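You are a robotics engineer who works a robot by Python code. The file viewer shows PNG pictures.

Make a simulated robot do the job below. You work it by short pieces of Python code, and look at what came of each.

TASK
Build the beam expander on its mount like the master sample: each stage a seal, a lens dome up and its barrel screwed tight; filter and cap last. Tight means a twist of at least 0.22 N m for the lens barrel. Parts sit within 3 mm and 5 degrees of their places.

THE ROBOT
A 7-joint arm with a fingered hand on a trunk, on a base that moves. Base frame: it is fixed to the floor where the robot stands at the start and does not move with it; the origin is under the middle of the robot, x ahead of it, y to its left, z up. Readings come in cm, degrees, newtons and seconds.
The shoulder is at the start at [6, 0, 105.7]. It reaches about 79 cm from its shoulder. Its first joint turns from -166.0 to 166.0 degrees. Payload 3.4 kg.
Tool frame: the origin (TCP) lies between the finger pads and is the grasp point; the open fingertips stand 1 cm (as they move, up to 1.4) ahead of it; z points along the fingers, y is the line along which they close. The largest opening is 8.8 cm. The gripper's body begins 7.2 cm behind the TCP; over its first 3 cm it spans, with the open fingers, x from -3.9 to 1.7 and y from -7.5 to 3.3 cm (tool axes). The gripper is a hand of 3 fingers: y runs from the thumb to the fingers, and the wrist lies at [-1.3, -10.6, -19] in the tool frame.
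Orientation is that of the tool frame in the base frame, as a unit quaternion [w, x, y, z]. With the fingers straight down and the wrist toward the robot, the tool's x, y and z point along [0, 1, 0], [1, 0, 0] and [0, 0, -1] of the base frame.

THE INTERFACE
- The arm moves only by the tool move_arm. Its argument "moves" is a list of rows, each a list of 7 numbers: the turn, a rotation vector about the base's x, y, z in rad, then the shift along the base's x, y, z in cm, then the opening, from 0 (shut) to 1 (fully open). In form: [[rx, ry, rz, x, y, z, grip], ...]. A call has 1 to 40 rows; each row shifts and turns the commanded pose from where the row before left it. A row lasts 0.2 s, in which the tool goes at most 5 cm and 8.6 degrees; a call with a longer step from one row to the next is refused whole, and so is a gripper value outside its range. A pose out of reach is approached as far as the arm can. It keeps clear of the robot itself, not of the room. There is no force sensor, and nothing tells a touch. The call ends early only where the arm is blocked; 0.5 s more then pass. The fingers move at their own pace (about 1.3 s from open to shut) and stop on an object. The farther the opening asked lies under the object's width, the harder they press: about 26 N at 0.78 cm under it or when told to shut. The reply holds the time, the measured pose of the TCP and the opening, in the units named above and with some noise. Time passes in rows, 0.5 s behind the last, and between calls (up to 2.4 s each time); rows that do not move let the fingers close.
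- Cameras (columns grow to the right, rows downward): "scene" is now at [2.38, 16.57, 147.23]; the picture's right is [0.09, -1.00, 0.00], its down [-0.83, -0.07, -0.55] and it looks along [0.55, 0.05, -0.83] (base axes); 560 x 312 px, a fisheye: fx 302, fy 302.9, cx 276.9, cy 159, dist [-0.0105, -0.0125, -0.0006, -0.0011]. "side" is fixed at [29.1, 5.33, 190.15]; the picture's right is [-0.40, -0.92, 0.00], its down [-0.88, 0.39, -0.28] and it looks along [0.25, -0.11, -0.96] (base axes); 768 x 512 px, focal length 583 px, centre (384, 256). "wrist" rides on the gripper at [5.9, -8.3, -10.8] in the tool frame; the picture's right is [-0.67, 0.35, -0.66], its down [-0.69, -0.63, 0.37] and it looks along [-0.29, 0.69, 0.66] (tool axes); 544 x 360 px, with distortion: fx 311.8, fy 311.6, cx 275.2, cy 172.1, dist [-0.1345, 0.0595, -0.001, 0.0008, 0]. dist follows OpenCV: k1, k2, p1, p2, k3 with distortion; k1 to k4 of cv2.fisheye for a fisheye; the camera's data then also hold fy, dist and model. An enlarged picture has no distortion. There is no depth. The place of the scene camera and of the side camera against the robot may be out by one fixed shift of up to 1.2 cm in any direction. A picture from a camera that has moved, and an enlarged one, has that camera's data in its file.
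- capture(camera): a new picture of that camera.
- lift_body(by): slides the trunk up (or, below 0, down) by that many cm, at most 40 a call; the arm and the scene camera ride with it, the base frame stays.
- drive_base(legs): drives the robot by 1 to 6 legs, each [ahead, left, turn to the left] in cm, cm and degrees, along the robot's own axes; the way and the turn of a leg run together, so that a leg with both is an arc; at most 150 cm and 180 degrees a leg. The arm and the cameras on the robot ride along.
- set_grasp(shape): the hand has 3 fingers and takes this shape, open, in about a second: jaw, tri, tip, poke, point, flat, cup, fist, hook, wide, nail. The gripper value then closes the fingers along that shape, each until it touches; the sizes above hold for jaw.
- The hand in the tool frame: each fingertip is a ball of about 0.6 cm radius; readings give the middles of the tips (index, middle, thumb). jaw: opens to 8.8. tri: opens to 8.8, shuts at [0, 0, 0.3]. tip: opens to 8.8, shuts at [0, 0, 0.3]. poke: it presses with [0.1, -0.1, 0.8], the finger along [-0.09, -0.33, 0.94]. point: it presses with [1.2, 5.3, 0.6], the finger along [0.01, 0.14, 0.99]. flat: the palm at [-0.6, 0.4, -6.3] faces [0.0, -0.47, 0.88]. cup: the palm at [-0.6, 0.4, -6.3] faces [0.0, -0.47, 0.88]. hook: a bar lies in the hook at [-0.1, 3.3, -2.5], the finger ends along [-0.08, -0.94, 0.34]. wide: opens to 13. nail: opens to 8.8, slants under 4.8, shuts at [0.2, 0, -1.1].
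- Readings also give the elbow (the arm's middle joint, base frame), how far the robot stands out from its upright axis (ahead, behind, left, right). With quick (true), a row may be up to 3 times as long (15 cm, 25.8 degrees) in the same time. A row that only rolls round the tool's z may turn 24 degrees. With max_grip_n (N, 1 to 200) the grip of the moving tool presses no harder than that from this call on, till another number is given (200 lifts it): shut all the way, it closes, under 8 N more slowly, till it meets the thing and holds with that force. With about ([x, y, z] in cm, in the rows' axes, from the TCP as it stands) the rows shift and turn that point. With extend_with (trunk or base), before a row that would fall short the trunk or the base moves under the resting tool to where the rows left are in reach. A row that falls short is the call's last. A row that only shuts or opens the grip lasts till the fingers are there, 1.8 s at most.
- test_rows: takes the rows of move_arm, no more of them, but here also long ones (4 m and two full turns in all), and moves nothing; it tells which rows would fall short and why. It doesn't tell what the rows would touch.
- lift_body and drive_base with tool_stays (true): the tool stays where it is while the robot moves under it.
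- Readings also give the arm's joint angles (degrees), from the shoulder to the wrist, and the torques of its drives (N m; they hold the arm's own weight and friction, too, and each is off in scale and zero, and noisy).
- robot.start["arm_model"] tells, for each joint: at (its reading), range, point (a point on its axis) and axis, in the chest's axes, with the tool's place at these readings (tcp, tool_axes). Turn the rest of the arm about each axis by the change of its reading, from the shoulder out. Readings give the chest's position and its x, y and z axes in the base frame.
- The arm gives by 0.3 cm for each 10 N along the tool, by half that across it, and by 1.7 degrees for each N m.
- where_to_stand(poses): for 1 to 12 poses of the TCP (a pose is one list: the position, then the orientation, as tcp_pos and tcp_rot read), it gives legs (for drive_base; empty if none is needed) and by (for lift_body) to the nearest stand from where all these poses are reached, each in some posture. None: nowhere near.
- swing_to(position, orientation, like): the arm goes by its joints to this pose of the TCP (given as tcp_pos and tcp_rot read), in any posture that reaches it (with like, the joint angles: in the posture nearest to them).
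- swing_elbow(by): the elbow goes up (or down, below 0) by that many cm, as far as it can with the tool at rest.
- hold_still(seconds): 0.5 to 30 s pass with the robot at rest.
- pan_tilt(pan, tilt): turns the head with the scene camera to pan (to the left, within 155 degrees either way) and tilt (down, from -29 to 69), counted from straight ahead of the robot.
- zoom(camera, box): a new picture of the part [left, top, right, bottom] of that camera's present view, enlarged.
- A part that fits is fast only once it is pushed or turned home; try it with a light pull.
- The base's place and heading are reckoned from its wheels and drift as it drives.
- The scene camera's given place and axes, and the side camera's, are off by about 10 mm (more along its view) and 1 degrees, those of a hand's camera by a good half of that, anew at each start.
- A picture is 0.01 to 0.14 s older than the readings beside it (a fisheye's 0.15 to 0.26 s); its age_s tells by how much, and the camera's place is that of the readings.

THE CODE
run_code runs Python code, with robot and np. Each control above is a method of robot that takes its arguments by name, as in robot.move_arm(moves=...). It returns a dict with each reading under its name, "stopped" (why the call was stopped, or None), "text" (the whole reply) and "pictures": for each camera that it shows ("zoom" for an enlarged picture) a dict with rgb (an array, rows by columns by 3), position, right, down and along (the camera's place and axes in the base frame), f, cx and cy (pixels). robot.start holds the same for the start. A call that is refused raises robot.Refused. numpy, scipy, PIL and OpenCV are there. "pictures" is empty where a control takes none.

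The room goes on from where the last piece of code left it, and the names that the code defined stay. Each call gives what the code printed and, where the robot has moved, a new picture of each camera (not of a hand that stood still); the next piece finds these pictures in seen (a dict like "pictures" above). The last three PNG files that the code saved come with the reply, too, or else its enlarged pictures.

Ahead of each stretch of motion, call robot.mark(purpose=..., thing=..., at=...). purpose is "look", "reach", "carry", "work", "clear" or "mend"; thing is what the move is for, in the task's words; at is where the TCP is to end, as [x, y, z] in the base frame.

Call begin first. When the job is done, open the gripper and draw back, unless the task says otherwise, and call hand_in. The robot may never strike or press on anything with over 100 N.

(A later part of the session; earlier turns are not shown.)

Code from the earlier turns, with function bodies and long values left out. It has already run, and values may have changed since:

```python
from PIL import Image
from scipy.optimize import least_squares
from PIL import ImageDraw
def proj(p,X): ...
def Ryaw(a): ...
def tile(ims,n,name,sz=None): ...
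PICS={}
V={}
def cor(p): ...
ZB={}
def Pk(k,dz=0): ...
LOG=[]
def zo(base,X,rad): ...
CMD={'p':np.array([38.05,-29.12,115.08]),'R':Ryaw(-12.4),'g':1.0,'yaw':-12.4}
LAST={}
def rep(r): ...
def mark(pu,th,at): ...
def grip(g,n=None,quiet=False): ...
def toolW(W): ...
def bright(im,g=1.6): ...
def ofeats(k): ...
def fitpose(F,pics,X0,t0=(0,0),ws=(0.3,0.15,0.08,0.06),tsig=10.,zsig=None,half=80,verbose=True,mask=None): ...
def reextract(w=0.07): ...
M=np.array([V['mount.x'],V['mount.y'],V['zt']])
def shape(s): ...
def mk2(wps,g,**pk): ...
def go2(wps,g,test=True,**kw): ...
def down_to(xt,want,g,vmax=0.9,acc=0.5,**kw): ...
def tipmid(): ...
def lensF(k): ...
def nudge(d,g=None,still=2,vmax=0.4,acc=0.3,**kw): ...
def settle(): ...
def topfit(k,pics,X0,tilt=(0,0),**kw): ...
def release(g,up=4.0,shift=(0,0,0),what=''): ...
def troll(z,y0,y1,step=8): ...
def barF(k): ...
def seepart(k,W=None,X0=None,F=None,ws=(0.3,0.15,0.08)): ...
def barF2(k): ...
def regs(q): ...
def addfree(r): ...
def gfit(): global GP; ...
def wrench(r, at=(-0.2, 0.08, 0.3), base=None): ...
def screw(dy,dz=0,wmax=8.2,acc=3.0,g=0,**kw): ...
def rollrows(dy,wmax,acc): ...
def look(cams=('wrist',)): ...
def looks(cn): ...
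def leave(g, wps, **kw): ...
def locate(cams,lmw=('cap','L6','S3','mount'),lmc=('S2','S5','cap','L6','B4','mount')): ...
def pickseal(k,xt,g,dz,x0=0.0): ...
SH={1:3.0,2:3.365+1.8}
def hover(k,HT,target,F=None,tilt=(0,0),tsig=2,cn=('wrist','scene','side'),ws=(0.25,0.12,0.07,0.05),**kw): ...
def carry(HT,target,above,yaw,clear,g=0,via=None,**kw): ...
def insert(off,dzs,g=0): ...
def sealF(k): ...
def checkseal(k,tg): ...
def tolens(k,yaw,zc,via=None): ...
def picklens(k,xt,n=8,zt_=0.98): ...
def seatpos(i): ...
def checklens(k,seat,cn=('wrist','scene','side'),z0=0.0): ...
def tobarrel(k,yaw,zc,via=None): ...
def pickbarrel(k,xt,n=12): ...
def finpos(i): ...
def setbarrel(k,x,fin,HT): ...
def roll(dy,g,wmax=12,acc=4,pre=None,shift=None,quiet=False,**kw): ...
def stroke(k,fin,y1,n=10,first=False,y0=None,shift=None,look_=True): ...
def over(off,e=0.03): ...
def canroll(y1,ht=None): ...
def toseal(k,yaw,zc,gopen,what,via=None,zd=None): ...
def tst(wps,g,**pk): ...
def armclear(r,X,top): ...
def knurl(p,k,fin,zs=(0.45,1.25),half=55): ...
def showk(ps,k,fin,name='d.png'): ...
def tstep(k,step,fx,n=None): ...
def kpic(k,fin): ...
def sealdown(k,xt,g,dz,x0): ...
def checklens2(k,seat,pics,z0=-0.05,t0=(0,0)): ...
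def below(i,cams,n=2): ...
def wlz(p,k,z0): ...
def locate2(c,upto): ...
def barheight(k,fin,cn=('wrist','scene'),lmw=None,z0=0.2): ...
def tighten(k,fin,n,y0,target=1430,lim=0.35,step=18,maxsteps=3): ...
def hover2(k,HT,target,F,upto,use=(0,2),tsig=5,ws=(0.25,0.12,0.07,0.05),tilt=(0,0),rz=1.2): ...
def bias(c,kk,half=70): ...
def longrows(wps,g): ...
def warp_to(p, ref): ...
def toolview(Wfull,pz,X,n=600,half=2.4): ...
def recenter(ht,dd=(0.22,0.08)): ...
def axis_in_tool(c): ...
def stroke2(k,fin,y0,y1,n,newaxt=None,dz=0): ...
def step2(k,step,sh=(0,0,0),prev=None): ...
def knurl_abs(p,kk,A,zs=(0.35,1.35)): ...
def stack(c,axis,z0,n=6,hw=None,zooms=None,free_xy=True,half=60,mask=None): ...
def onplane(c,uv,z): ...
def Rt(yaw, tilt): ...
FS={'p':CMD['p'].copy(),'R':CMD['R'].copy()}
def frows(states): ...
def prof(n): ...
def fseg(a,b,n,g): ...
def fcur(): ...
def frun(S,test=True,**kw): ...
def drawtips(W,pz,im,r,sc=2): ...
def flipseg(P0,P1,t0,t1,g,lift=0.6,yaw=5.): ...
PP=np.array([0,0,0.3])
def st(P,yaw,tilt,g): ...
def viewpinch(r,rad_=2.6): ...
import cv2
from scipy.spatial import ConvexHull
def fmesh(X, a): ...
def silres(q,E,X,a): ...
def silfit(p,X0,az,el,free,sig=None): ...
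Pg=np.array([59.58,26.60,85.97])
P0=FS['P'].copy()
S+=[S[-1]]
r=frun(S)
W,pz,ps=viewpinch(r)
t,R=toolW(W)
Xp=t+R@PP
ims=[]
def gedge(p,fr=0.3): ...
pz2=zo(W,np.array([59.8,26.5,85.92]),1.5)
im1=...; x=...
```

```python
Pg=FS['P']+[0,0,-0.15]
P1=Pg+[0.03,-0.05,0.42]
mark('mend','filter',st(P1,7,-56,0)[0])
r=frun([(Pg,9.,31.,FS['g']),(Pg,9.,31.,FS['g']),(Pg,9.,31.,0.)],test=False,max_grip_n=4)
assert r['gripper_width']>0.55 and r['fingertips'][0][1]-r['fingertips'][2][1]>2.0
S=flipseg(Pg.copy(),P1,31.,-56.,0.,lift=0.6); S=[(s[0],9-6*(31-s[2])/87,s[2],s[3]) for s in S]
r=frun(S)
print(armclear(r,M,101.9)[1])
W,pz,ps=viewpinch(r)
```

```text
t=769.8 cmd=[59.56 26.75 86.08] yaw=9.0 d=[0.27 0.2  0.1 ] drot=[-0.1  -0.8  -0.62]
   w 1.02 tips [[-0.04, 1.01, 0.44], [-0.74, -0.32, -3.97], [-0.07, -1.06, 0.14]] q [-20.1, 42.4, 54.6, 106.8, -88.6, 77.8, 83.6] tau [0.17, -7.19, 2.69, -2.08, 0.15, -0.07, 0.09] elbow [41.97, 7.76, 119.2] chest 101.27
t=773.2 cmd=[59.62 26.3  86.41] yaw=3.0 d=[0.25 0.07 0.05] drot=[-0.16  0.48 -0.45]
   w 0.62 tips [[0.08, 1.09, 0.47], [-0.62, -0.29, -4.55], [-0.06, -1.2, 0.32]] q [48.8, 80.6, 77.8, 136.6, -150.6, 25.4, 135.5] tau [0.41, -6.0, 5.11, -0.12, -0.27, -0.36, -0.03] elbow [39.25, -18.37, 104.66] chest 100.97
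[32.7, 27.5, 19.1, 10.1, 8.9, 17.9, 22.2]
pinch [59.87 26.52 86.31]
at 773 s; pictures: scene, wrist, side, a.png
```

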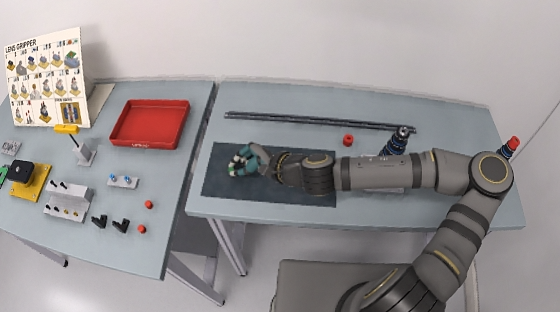

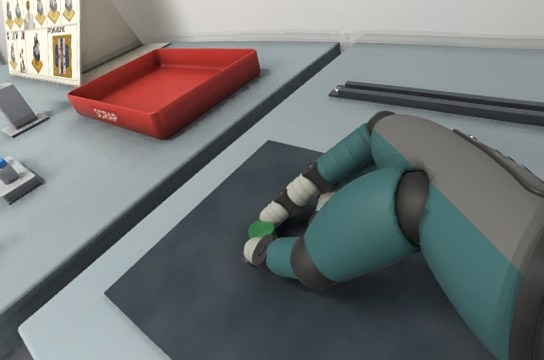

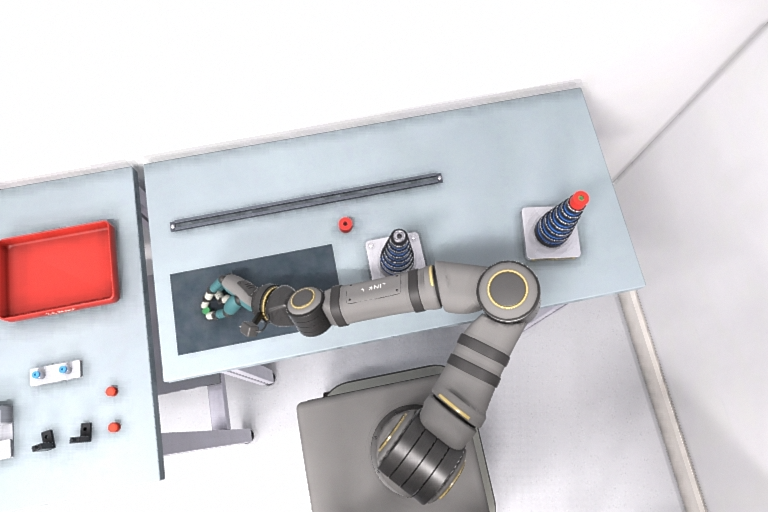

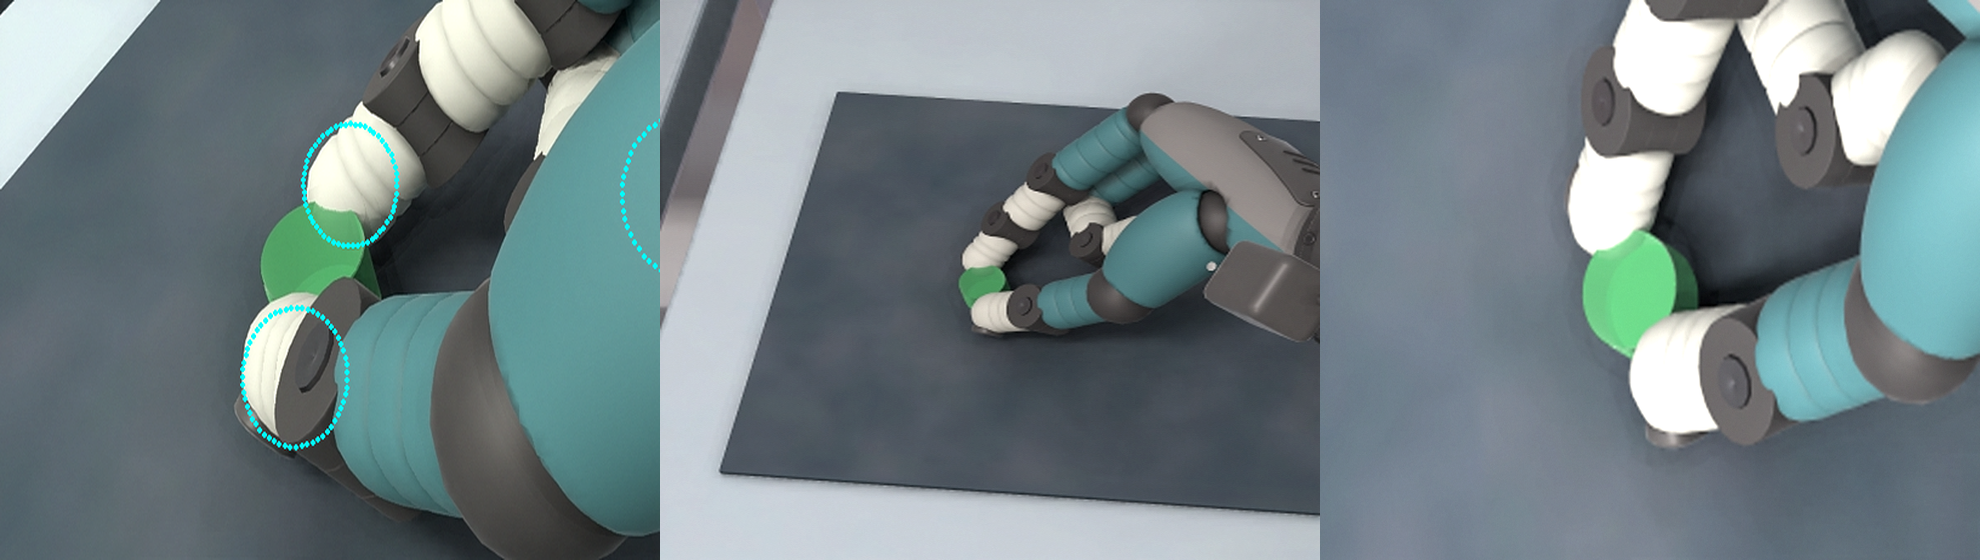

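```python
ids=[i for i,p in PICS.items() if p['cam']=='wrist' and 'cmd' in p][-8:]
print([(i,PICS[i]['grp'],PICS[i]['cmd']['g'],PICS[i]['cmd']['p'].round(2)) for i in ids])
ims=[]
for i in ids:
    if PICS[i]['cmd']['g']==0:
        z=PICS[i+1]; assert z['cam']=='wrist'
        im=Image.fromarray(toolview(PICS[i],z,np.array([0,0,0.35]),600,1.5)); d=ImageDraw.Draw(im)
        for a in range(0,600,40): d.line([a,0,a,600],fill=(255,255,255) if a%200==0 else (120,120,120)); d.line([0,a,600,a],fill=(255,255,255) if a%200==0 else (120,120,120))
        ims.append(bright(im,1.3))
tile(ims,3,'a.png')
t,R=toolW(W); Xp=t+R@PP
for yaw in (-100,-120,-135,-150,-20,10,40):
    Pt=M+[0,0,SH[7]+0.6+0.68+0.8]
    S=[(FS['P']+[0,0,8],FS['yaw']+(yaw-3)*0.3,-56.,0),(np.array([59,20,105.]),FS['yaw']+(yaw-3)*0.7,-56.,0),(Pt+[0,3,3],yaw,-56.,0),(Pt,yaw,-56.,0),(Pt-[0,0,0.8],yaw,-56.,0)]
    print(yaw,robot.test_rows(moves=frows([st(*s) for s in S]))['text'][:400])
```

```text
[(1246, 'w164', np.float64(0.29405292819079776), array([59.66, 26.17, 88.74])), (1252, 'w165', 0.2727272727272727, array([59.79, 26.2 , 87.73])), (1256, 'w166', 0.2727272727272727, array([59.75, 26.29, 86.23])), (1260, 'w167', 0.0, array([59.75, 26.33, 86.2 ])), (1264, 'w168', 0.0, array([59.78, 25.94, 86.46])), (1270, 'w170', 0.22727272727272727, array([59.78, 25.94, 86.15])), (1276, 'w172', 0.2727272727272727, array([59.56, 26.75, 86.23])), (1283, 'w174', 0.0, array([59.62, 26.3 , 86.41]))]
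-100 would fall short: row 2, 3, 4, 5 (row 2: joint 6, 7 at its end (1 is at the shoulder); short by 2.4 cm and 9.0 degrees; the last pose is in reach with the trunk moved by -5.0 cm; with extend_with the robot looks for a place from which the rows are in reach)
fingertips at the last pose, as now bent (base frame): [[54.7, -8.8, 102.4], [50.5, -6.7, 104.4], [55.0, -6.6, 102.4]]
-120 would fall short: row 2, 3, 4, 5 (row 2: joint 6, 7 at its end (1 is at the shoulder); short by 6.3 cm and 25.0 degrees; another posture of the arm reaches the last pose; with extend_with the robot looks for a place from which the rows are in reach)
fingertips at the last pose, as now bent (base frame): [[54.4, -8.7, 102.4], [51.1, -5.3, 104.4], [55.4, -6.7, 102.4]]
-135 would fall short: row 2, 3, 4, 5 (row 2: joint 6, 7 at its end (1 is at the shoulder); short by 8.5 cm and 38.0 degrees; another posture of the arm reaches the last pose; with extend_with the robot looks for a place from which the rows are in reach)
fingertips at the last pose, as now bent (base frame): [[54.2, -8.6, 102.4], [51.9, -4.5, 104.4], [55.6, -6.9, 102.4]]
-150 would fall short: row 2, 3, 4, 5 (row 2: joint 6, 7 at its end (1 is at the shoulder); short by 9.9 cm and 49.0 degrees; another posture of the arm reaches the last pose; with extend_with the robot looks for a place from which the rows are in reach)
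fingertips at the last pose, as now bent (base frame): [[54.0, -8.4, 102.4], [52.9, -3.8, 104.4], [55.8, -7.2, 102.4]]
-20 every row is in reach
fingertips at the last pose, as now bent (base frame): [[55.8, -8.0, 102.4], [53.0, -11.8, 104.4], [53.6, -7.3, 102.4]]
10 every row is in reach
fingertips at the last pose, as now bent (base frame): [[55.7, -7.5, 102.4], [55.2, -12.1, 104.4], [53.6, -8.0, 102.4]]
40 every row is in reach
fingertips at the last pose, as now bent (base frame): [[55.5, -7.0, 102.4], [57.3, -11.3, 104.4], [53.8, -8.5, 102.4]]
at 773 s; pictures: scene, wrist, side, a.png
```

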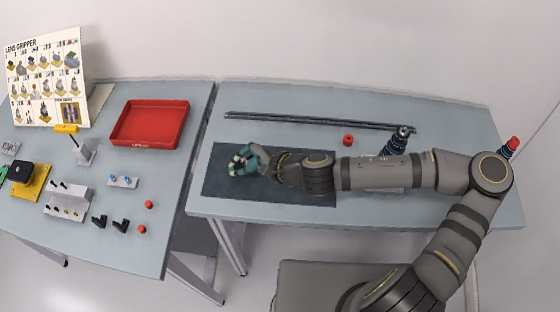

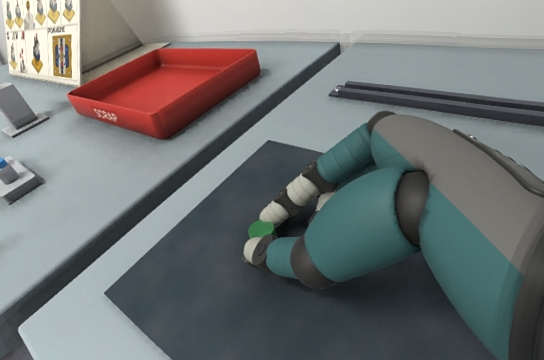

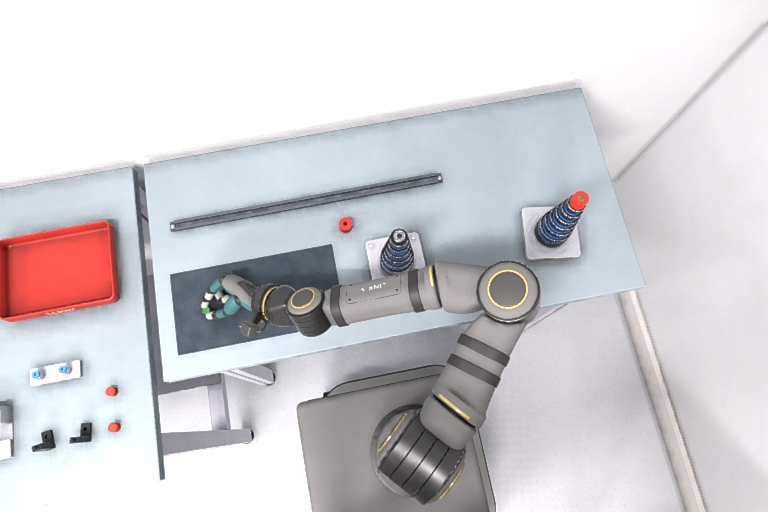

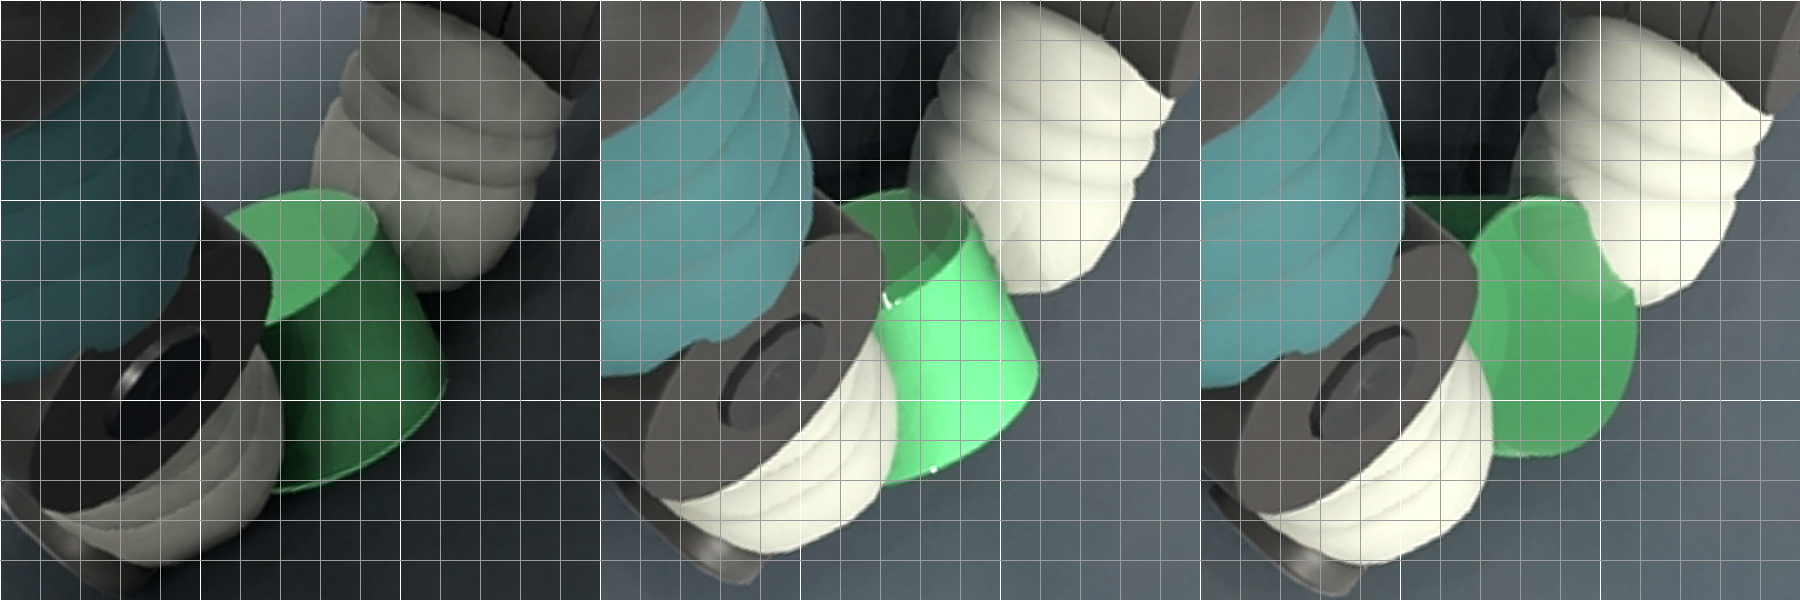

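```python
def tv(W,pz,half=1.5):
    im=Image.fromarray(toolview(W,pz,np.array([0,0,0.35]),600,half)); d=ImageDraw.Draw(im)
    for a in range(0,600,40): d.line([a,0,a,600],fill=(255,255,255) if a%200==0 else (120,120,120)); d.line([0,a,600,a],fill=(255,255,255) if a%200==0 else (120,120,120))
    return bright(im,1.2)
Wa,pa=W,pz
r=robot.hold_still(seconds=3); LAST['r']=r; rep(r)
W,pz,ps=viewpinch(r)
A=toolview(Wa,pa,np.array([0,0,0.35]),600,1.5); B=toolview(W,pz,np.array([0,0,0.35]),600,1.5)
tile([tv(Wa,pa),tv(W,pz),Image.fromarray(np.clip(128+2*(B.astype(int)-A),0,255).astype('uint8'))],3,'b.png')
```

```text
t=776.2 cmd=[59.62 26.3  86.41] yaw=3.0 d=[0.25 0.08 0.02] drot=[-0.27  0.51 -0.34]
   w 0.7 tips [[0.08, 1.09, 0.47], [-0.62, -0.29, -4.55], [-0.13, -1.07, 0.16]] q [48.7, 80.6, 77.8, 136.5, -150.6, 25.4, 135.5] tau [0.12, -6.47, 5.37, 0.04, -0.19, -0.3, 0.02] elbow [39.25, -18.37, 104.66] chest 100.98
pinch [59.86 26.53 86.29]
at 776 s; pictures: scene, wrist, side, a.png, b.png
```

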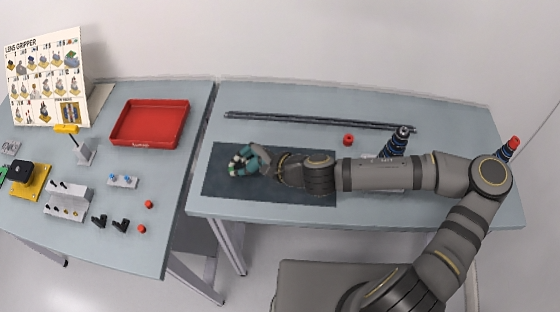

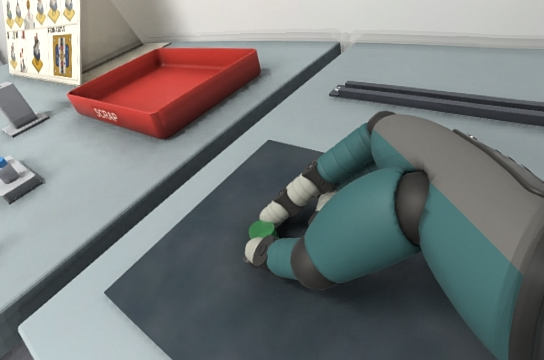

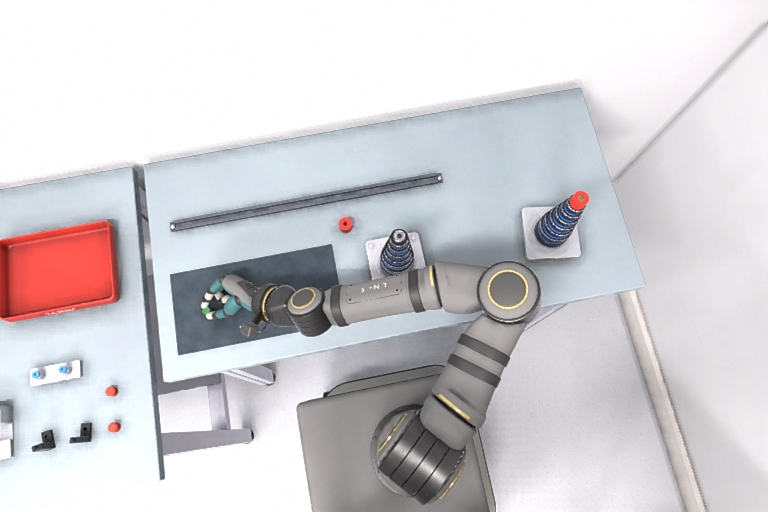

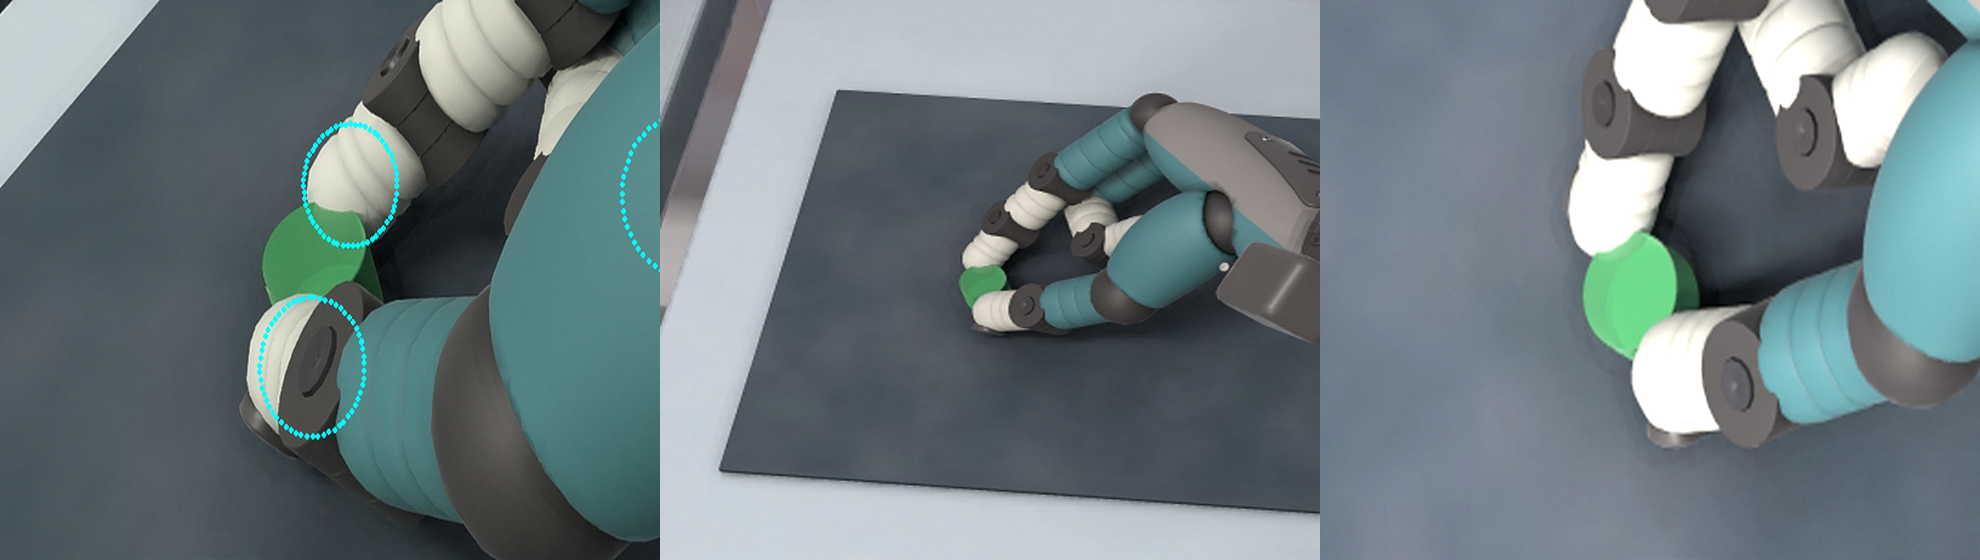

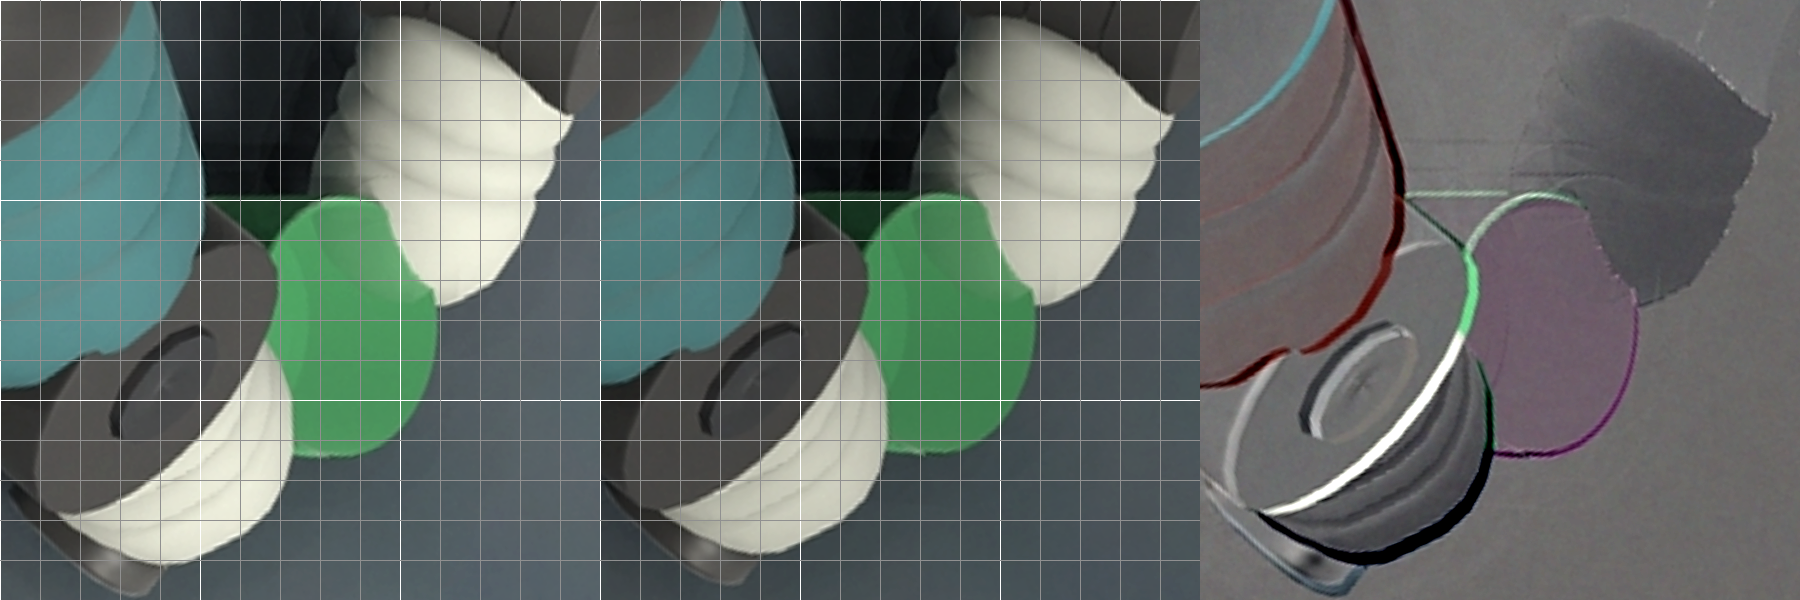

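```python
print({k:round(float(v),3) for k,v in V.items() if k[0]=='L' and k.endswith(('.h','.r'))})
P2=FS['P']+[0,0,-0.30]
mark('mend','filter',st(P2,3,-56,0)[0])
r=frun([(FS['P']+[0,0,-0.2],3.,-56.,0.),(P2,3.,-56.,0.),(P2,3.,-56.,0.),(P2,3.,-56.,2.6/8.8)],test=False)
W,pz,ps=viewpinch(r)
x,im=silfit(ps[1],[59.8,26.4,85.77],0,-90,[0,1]); x,im=silfit(ps[0],[59.8,26.4,85.77],0,-90,[0,1])
for l in LOG:
    if l['cmd'][4]==0 and l['time']>600 and l['time']<700: print(l['time'],l['cmd'].round(2),l['gripper_width'],l['fingertips'])
```

```text
{'L1.r': 2.341, 'L1.h': 0.908, 'L2.r': 2.042, 'L2.h': 0.916, 'L3.r': 1.743, 'L3.h': 0.915, 'L4.r': 1.443, 'L4.h': 0.919, 'L5.r': 1.143, 'L5.h': 0.915, 'L6.r': 0.847, 'L6.h': 0.919}
t=778.2 cmd=[59.62 26.3  86.11] yaw=3.0 d=[0.25 0.03 0.  ] drot=[-0.27  0.51 -0.34]
   w 2.55 tips [[0.0, 1.88, 0.36], [-0.69, -0.36, -3.97], [-0.03, -2.03, 0.27]] q [49.0, 85.0, 77.0, 136.1, -149.7, 26.8, 130.5] tau [0.15, -6.25, 5.34, 0.37, -0.2, -0.35, 0.01] elbow [38.71, -18.92, 103.15] chest 101.56
pinch [59.88 26.57 86.14]
   side [ 59.716  26.752  85.77    0.    -90.   ] res 0.5 118
   scene [ 59.737  26.758  85.77    0.    -90.   ] res 0.28 39
Traceback (most recent call last):
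  File "code202", line 8, in <module>
    if l['cmd'][4]==0 and l['time']>600 and l['time']<700: print(l['time'],l['cmd'].round(2),l['gripper_width'],l['fingertips'])
       ~^^^^^^^
KeyError: 'cmd'
at 778 s; pictures: scene, wrist, side, a.png
```

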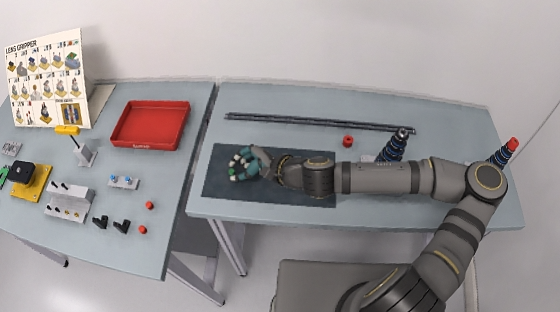

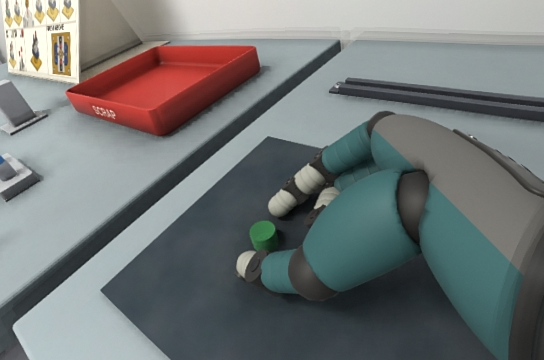

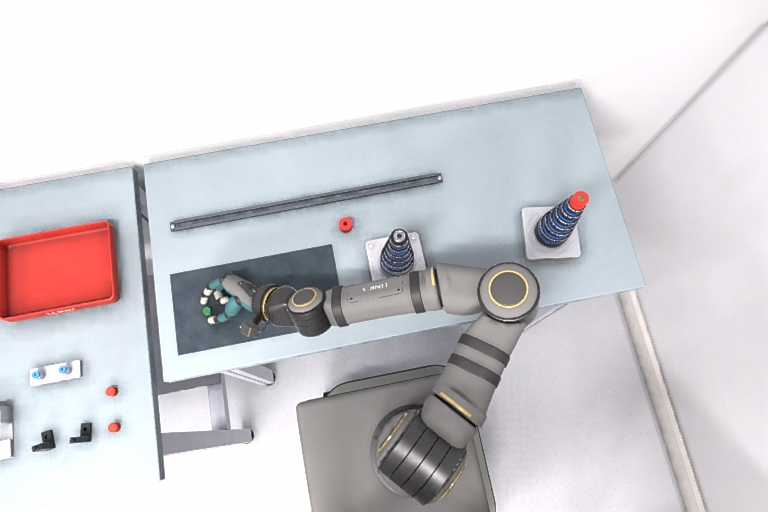

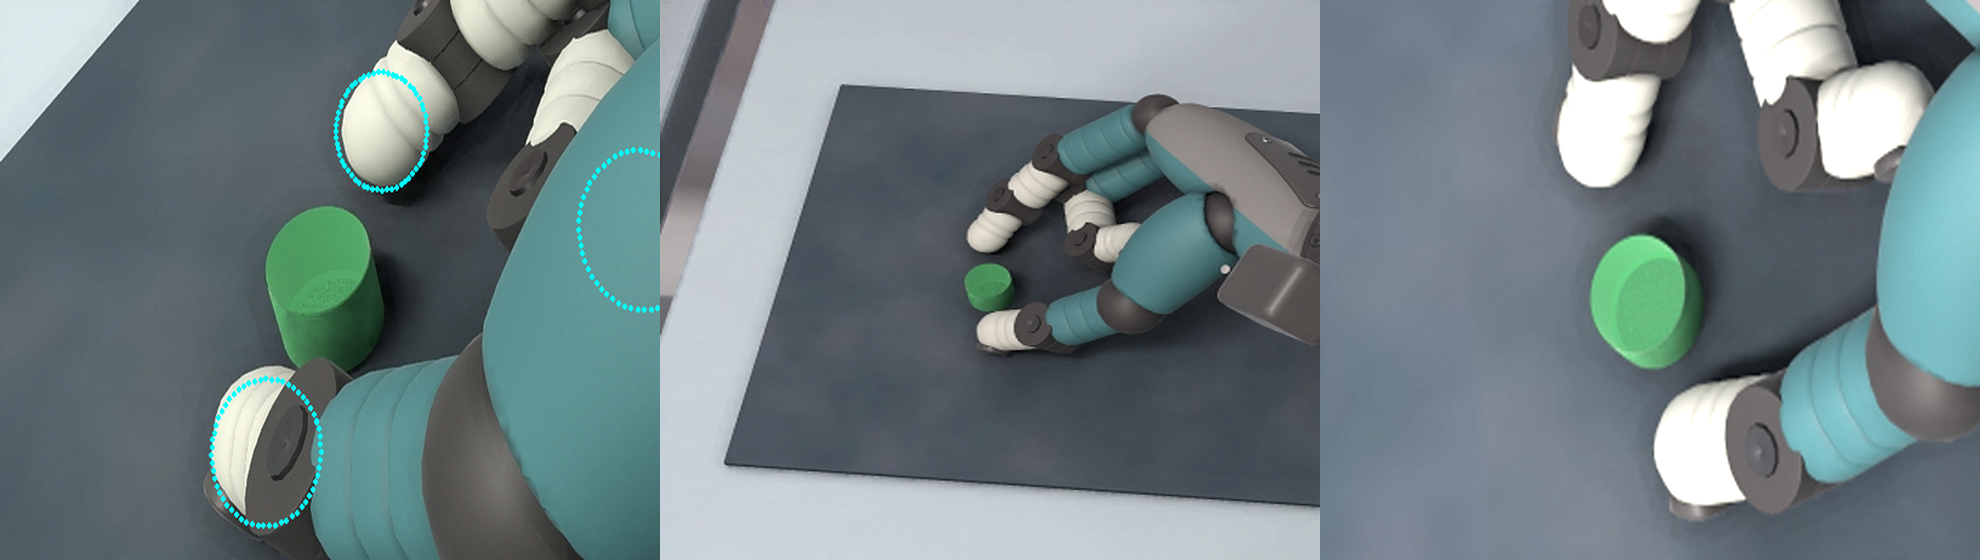

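```python
V['F.x'],V['F.y']=59.73,26.75
print(Pk('F'),ZB['F'])
for l in LOG:
    if 'cmd' in l and l['cmd'][4]==0 and 640<l['time']<700: print(l['time'],l['cmd'].round(2),l['gripper_width'],l['fingertips'])
R30=Ryaw(30); pg=np.array([59.73-0.22,26.75-0.08,85.27+0.09])-R30@np.array([-0.17,0.05,0.95])
ph=pg+[0,0,2.6]; P0=FS['P'].copy(); P1=ph+R30@PP
d=rollrows(56,7.4,2.5); T=-56+np.cumsum(d); S=[]
for i,tt in enumerate(T):
    s=(tt+56)/56; u=min(1,(i+1)/5)
    S.append((np.r_[P0[:2]*(1-s)+P1[:2]*s,P0[2]+(P1[2]-P0[2])*(3*u*u-2*u**3)],3+27*s**1.5,tt,FS['g']))
mark('reach','filter',pg)
r=frun(S)
CMD.update(p=ph.copy(),yaw=30.,R=Ryaw(30.))
shape('jaw')
r=go2([(pg+[0,0,1.5],30.)],2.6/8.8,vmax=0.5,acc=0.3,test=False)
print(armclear(r,M,101.9)[1])
xt,im,W,pz=seepart('F'); im.save('a.png')
```

```text
[59.73       26.75       85.36513011] ['zt', 'hm']
642.4 [57.67  5.98 86.38 30.    0.  ] 1.24 [[0.4, 1.01, 0.36], [-0.85, 0.95, 0.23], [0.04, -1.34, 0.27]]
645.3 [ 54.3   -7.83 101.19  30.     0.  ] 1.09 [[0.4, 1.01, 0.36], [-1.05, 0.89, 0.31], [0.14, -1.27, 0.2]]
647.0 [ 54.3   -7.92 100.53  30.     0.  ] 1.1 [[0.4, 1.01, 0.36], [-0.92, 0.91, 0.32], [0.14, -1.27, 0.2]]
648.2 [ 54.24  -7.86 100.51  30.     0.  ] 1.09 [[0.48, 0.92, 0.28], [-0.92, 0.91, 0.32], [0.03, -1.27, 0.11]]
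648.9 [ 54.24  -7.75 100.53  30.     0.  ] 1.09 [[0.48, 0.92, 0.28], [-0.92, 0.91, 0.32], [0.03, -1.27, 0.11]]
658.8 [82.61 25.33 86.32 22.    0.  ] 2.18 [[0.59, 1.56, 0.26], [-0.98, 1.69, 0.24], [0.03, -1.92, 0.25]]
663.7 [ 54.16  -8.   102.34 122.     0.  ] 2.11 [[0.56, 1.52, 0.43], [-0.92, 1.6, 0.32], [0.15, -1.8, 0.2]]
665.8 [ 54.13  -8.07 100.64 122.     0.  ] 2.12 [[0.44, 1.51, 0.33], [-0.92, 1.6, 0.32], [0.15, -1.8, 0.2]]
672.4 [  54.31   -8.18  100.64 -180.      0.  ] 2.15 [[0.42, 1.52, 0.33], [-0.95, 1.76, 0.26], [0.05, -1.8, 0.25]]
686.0 [  54.33   -8.08  100.52 -180.      0.  ] 1.94 [[0.59, 1.51, 0.44], [-0.85, 1.47, 0.47], [0.19, -1.84, 0.18]]
699.8 [  54.33   -8.08  100.52 -180.      0.  ] 2.11 [[0.54, 1.58, 0.22], [-0.92, 1.61, 0.35], [0.14, -1.8, 0.24]]
t=780.7 cmd=[59.38 26.79 88.91] yaw=30.0 d=[ 0.38  0.19 -0.01] drot=[-0.16 -0.04 -1.08]
   w 2.59 tips [[0.0, 1.88, 0.36], [-0.69, -0.36, -3.97], [-0.03, -2.03, 0.27]] q [23.6, 33.9, 79.2, 123.1, -82.1, 33.2, 67.5] tau [-0.01, -5.48, 2.88, -3.97, -0.14, -0.14, 0.0] elbow [37.78, -3.71, 122.73] chest 101.3
t=783.0 cmd=[59.38 26.79 87.81] yaw=30.0 d=[0.11 0.12 0.01] drot=[ 0.    0.   -1.08]
   w 2.89 tips [[0.5, 1.97, 0.25], [-1.0, 1.96, 0.24], [0.01, -2.04, 0.24]] q [21.7, 33.9, 76.6, 123.8, -85.1, 32.1, 70.6] tau [0.08, -5.59, 3.19, -3.74, -0.12, -0.17, 0.03] elbow [38.04, -3.35, 122.37] chest 101.3
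[32.7, 29.1, 26.2, 23.7, 23.4, 29.3, 30.6]
  fit [59.77  26.699 85.413  0.001 -0.002] {'wrof': (60, 0.14), 'wron': (57, 0.07)}
F seen-model [ 0.04 -0.05  0.05] in tool [-0.15   0.124  2.466]
at 783 s; pictures: scene, wrist, side, a.png
```

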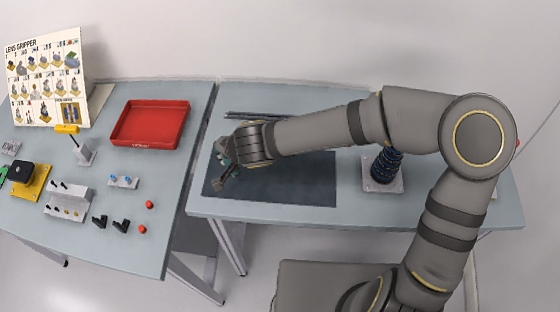

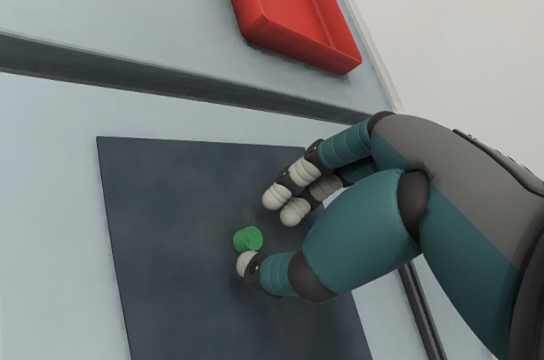

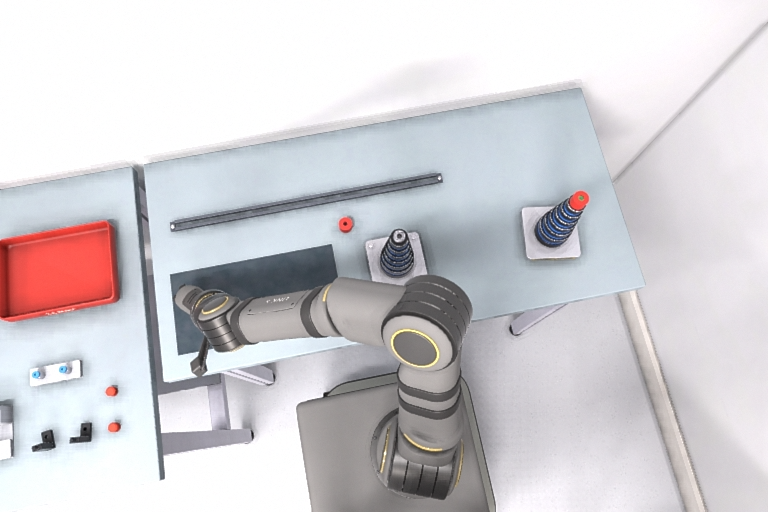

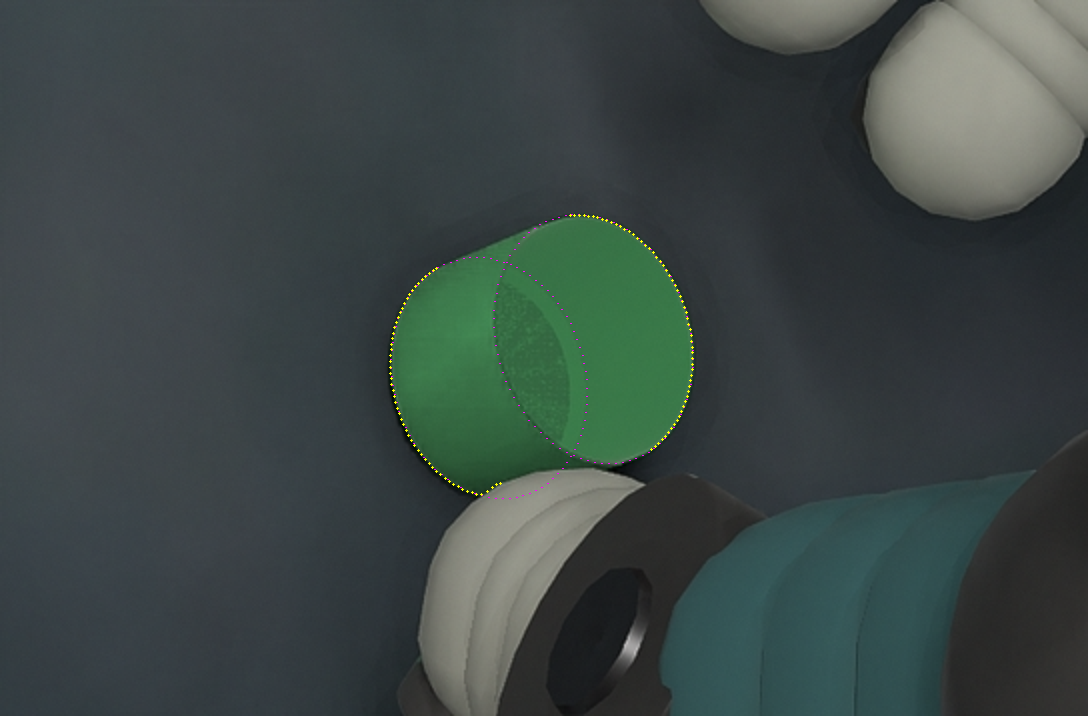

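```python
r=down_to(xt,(-0.19,0.0,0.91),CMD['g'],vmax=0.7,acc=0.4)
r=grip(0,5)
mark('carry','filter',M+[0,0,SH[7]+0.6+0.92])
r=nudge([0,0,1.2],g=0,still=1,vmax=0.6,acc=0.35)
W=look(); t,R=toolW(W); X0=t+R@np.array([-0.19,0,0.91]); pz=zo(W,X0+[0,0,0.5],2.2)
x,ims=fitpose(ofeats('F'),[pz],X0,(0,0),ws=(0.2,0.1,0.06),tsig=2,zsig=0.03); print('in tool',(R.T@(x[:3]-t)).round(3))
Wa,pa=W,pz
cs=looks(('scene','side')); ps=[zo(c,X0+[0,0,0.5],3.0) for c in cs]
tile([bright(drawtips(W,pz,ims[0],r),1.4)]+[bright(p['rgb'],1.2) for p in ps],3,'a.png',(660,470))
```

```text
t=784.4 cmd=[59.47 26.89 86.25] yaw=30.0 d=[0.2  0.03 0.06] drot=[ 0.    0.   -1.08]
   w 2.55 tips [[0.5, 1.78, 0.29], [-0.87, 1.95, 0.33], [0.01, -2.04, 0.24]] q [18.8, 36.3, 73.2, 123.9, -91.0, 32.2, 75.1] tau [-0.29, -5.43, 2.9, -3.7, -0.26, -0.23, -0.01] elbow [39.03, -2.85, 121.75] chest 101.27
t=785.8 cmd=[59.47 26.89 86.25] yaw=30.0 d=[0.21 0.03 0.06] drot=[ 0.    0.   -1.08]
   w 0.66 tips [[0.5, 0.8, 0.25], [-0.87, 0.75, 0.44], [0.05, -1.11, 0.22]] q [18.8, 36.3, 73.2, 123.9, -91.1, 32.2, 75.1] tau [0.25, -5.85, 3.23, -3.43, -0.11, -0.18, 0.02] elbow [39.03, -2.85, 121.75] chest 101.27
t=787.0 cmd=[59.47 26.89 87.45] yaw=30.0 d=[ 0.2   0.18 -0.07] drot=[-0.16 -0.04 -1.08]
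   w 0.64 tips [[0.41, 0.69, 0.26], [-1.0, 0.65, 0.29], [0.0, -1.17, 0.22]] q [20.8, 35.2, 75.8, 123.5, -87.0, 32.7, 71.7] tau [0.16, -5.77, 3.24, -3.6, -0.18, -0.22, 0.04] elbow [38.59, -3.45, 121.98] chest 101.27
  fit [59.585 26.784 86.599  2.176 -0.104] {'wrof': (38, 0.84), 'wron': (27, 0.09)}
in tool [-0.146 -0.098  0.914]
at 787 s; pictures: scene, wrist, side, a.png
```

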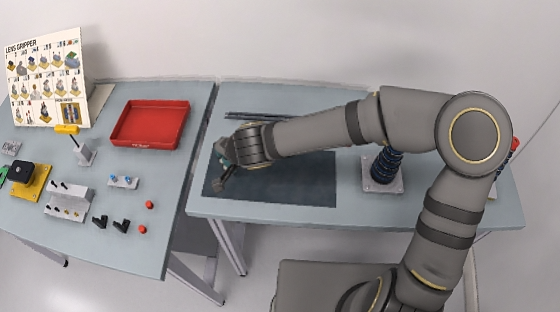

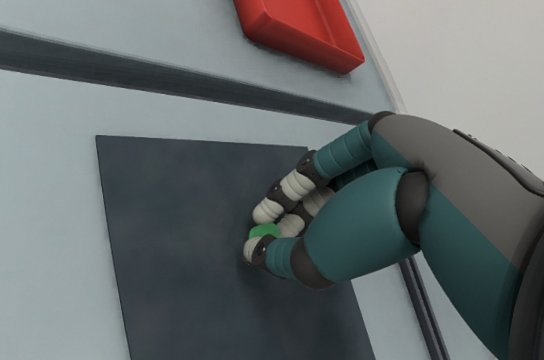

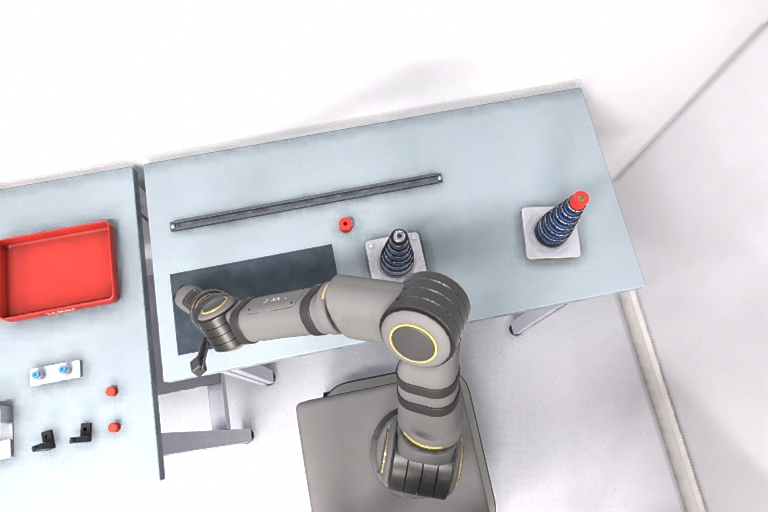

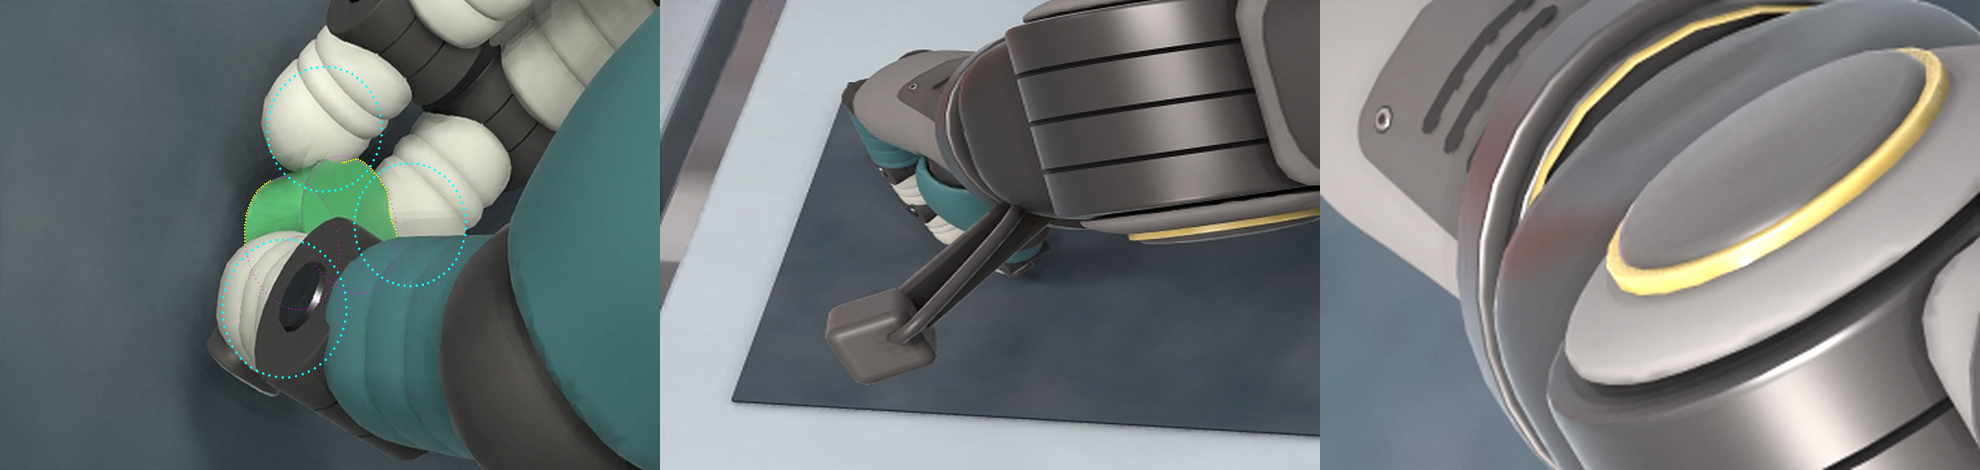

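```python
HT=np.array([-0.16,-0.10,0.914]); seat=M+[0,0,SH[7]+0.6]
ph=seat+[0,0,0.75]-Ryaw(30)@HT-[0.27,0.08,0]
p0=CMD['p']
r=go2([(p0+[0,-1,5],30.),(np.array([56.5,6,103.5]),30.),(np.array([54.6,-5.5,106.0]),30.),(ph+[0,0,1.8],30.),(ph,30.)],0,vmax=3.2,acc=0.7)
print(armclear(r,M,101.9)[1])
x,cams,pics=hover2('F',HT,seat,ofeats('F'),6,use=(0,2),tsig=3,ws=(0.2,0.1,0.06))
```

```text
t=791.8 cmd=[ 54.33  -7.76 103.3 ] yaw=30.0 d=[0.29 0.07 0.14] drot=[ 0.16  0.04 -0.67]
   w 0.57 tips [[0.41, 0.69, 0.26], [-1.0, 0.74, 0.41], [0.0, -1.14, 0.3]] q [93.5, 78.4, 125.7, 119.4, -56.6, 76.6, -5.4] tau [0.13, -6.63, 4.68, -2.15, 0.11, -0.48, 0.04] elbow [19.2, -22.35, 108.22] chest 101.22
[32.6, 32.6, 33.2, 32.0, 23.0, 16.2, 1.6]
   wrist {'T1:wl@1312': 0.17, 'T2:wl@1312': 0.09, 'T3:wl@1312': 0.07, 'T4:wl@1312': 0.07, 'T5:wl@1313': 0.13, 'T6:wl@1313': 0.13} [0.02, 0.03, -0.03, 0.06, -0.06, 0.02]
  fit [ 54.622  -7.975 102.485   2.407   2.275] {'wrof': (34, 1.94), 'wron': (24, 0.28), 'siof': (32, 1.04), 'sion': (27, 0.3)}
offset [ 0.03  -0.108  0.85 ] tilt [2.41 2.27] in tool [-0.215 -0.064  0.983]
at 792 s; pictures: scene, wrist, side, d.png
```

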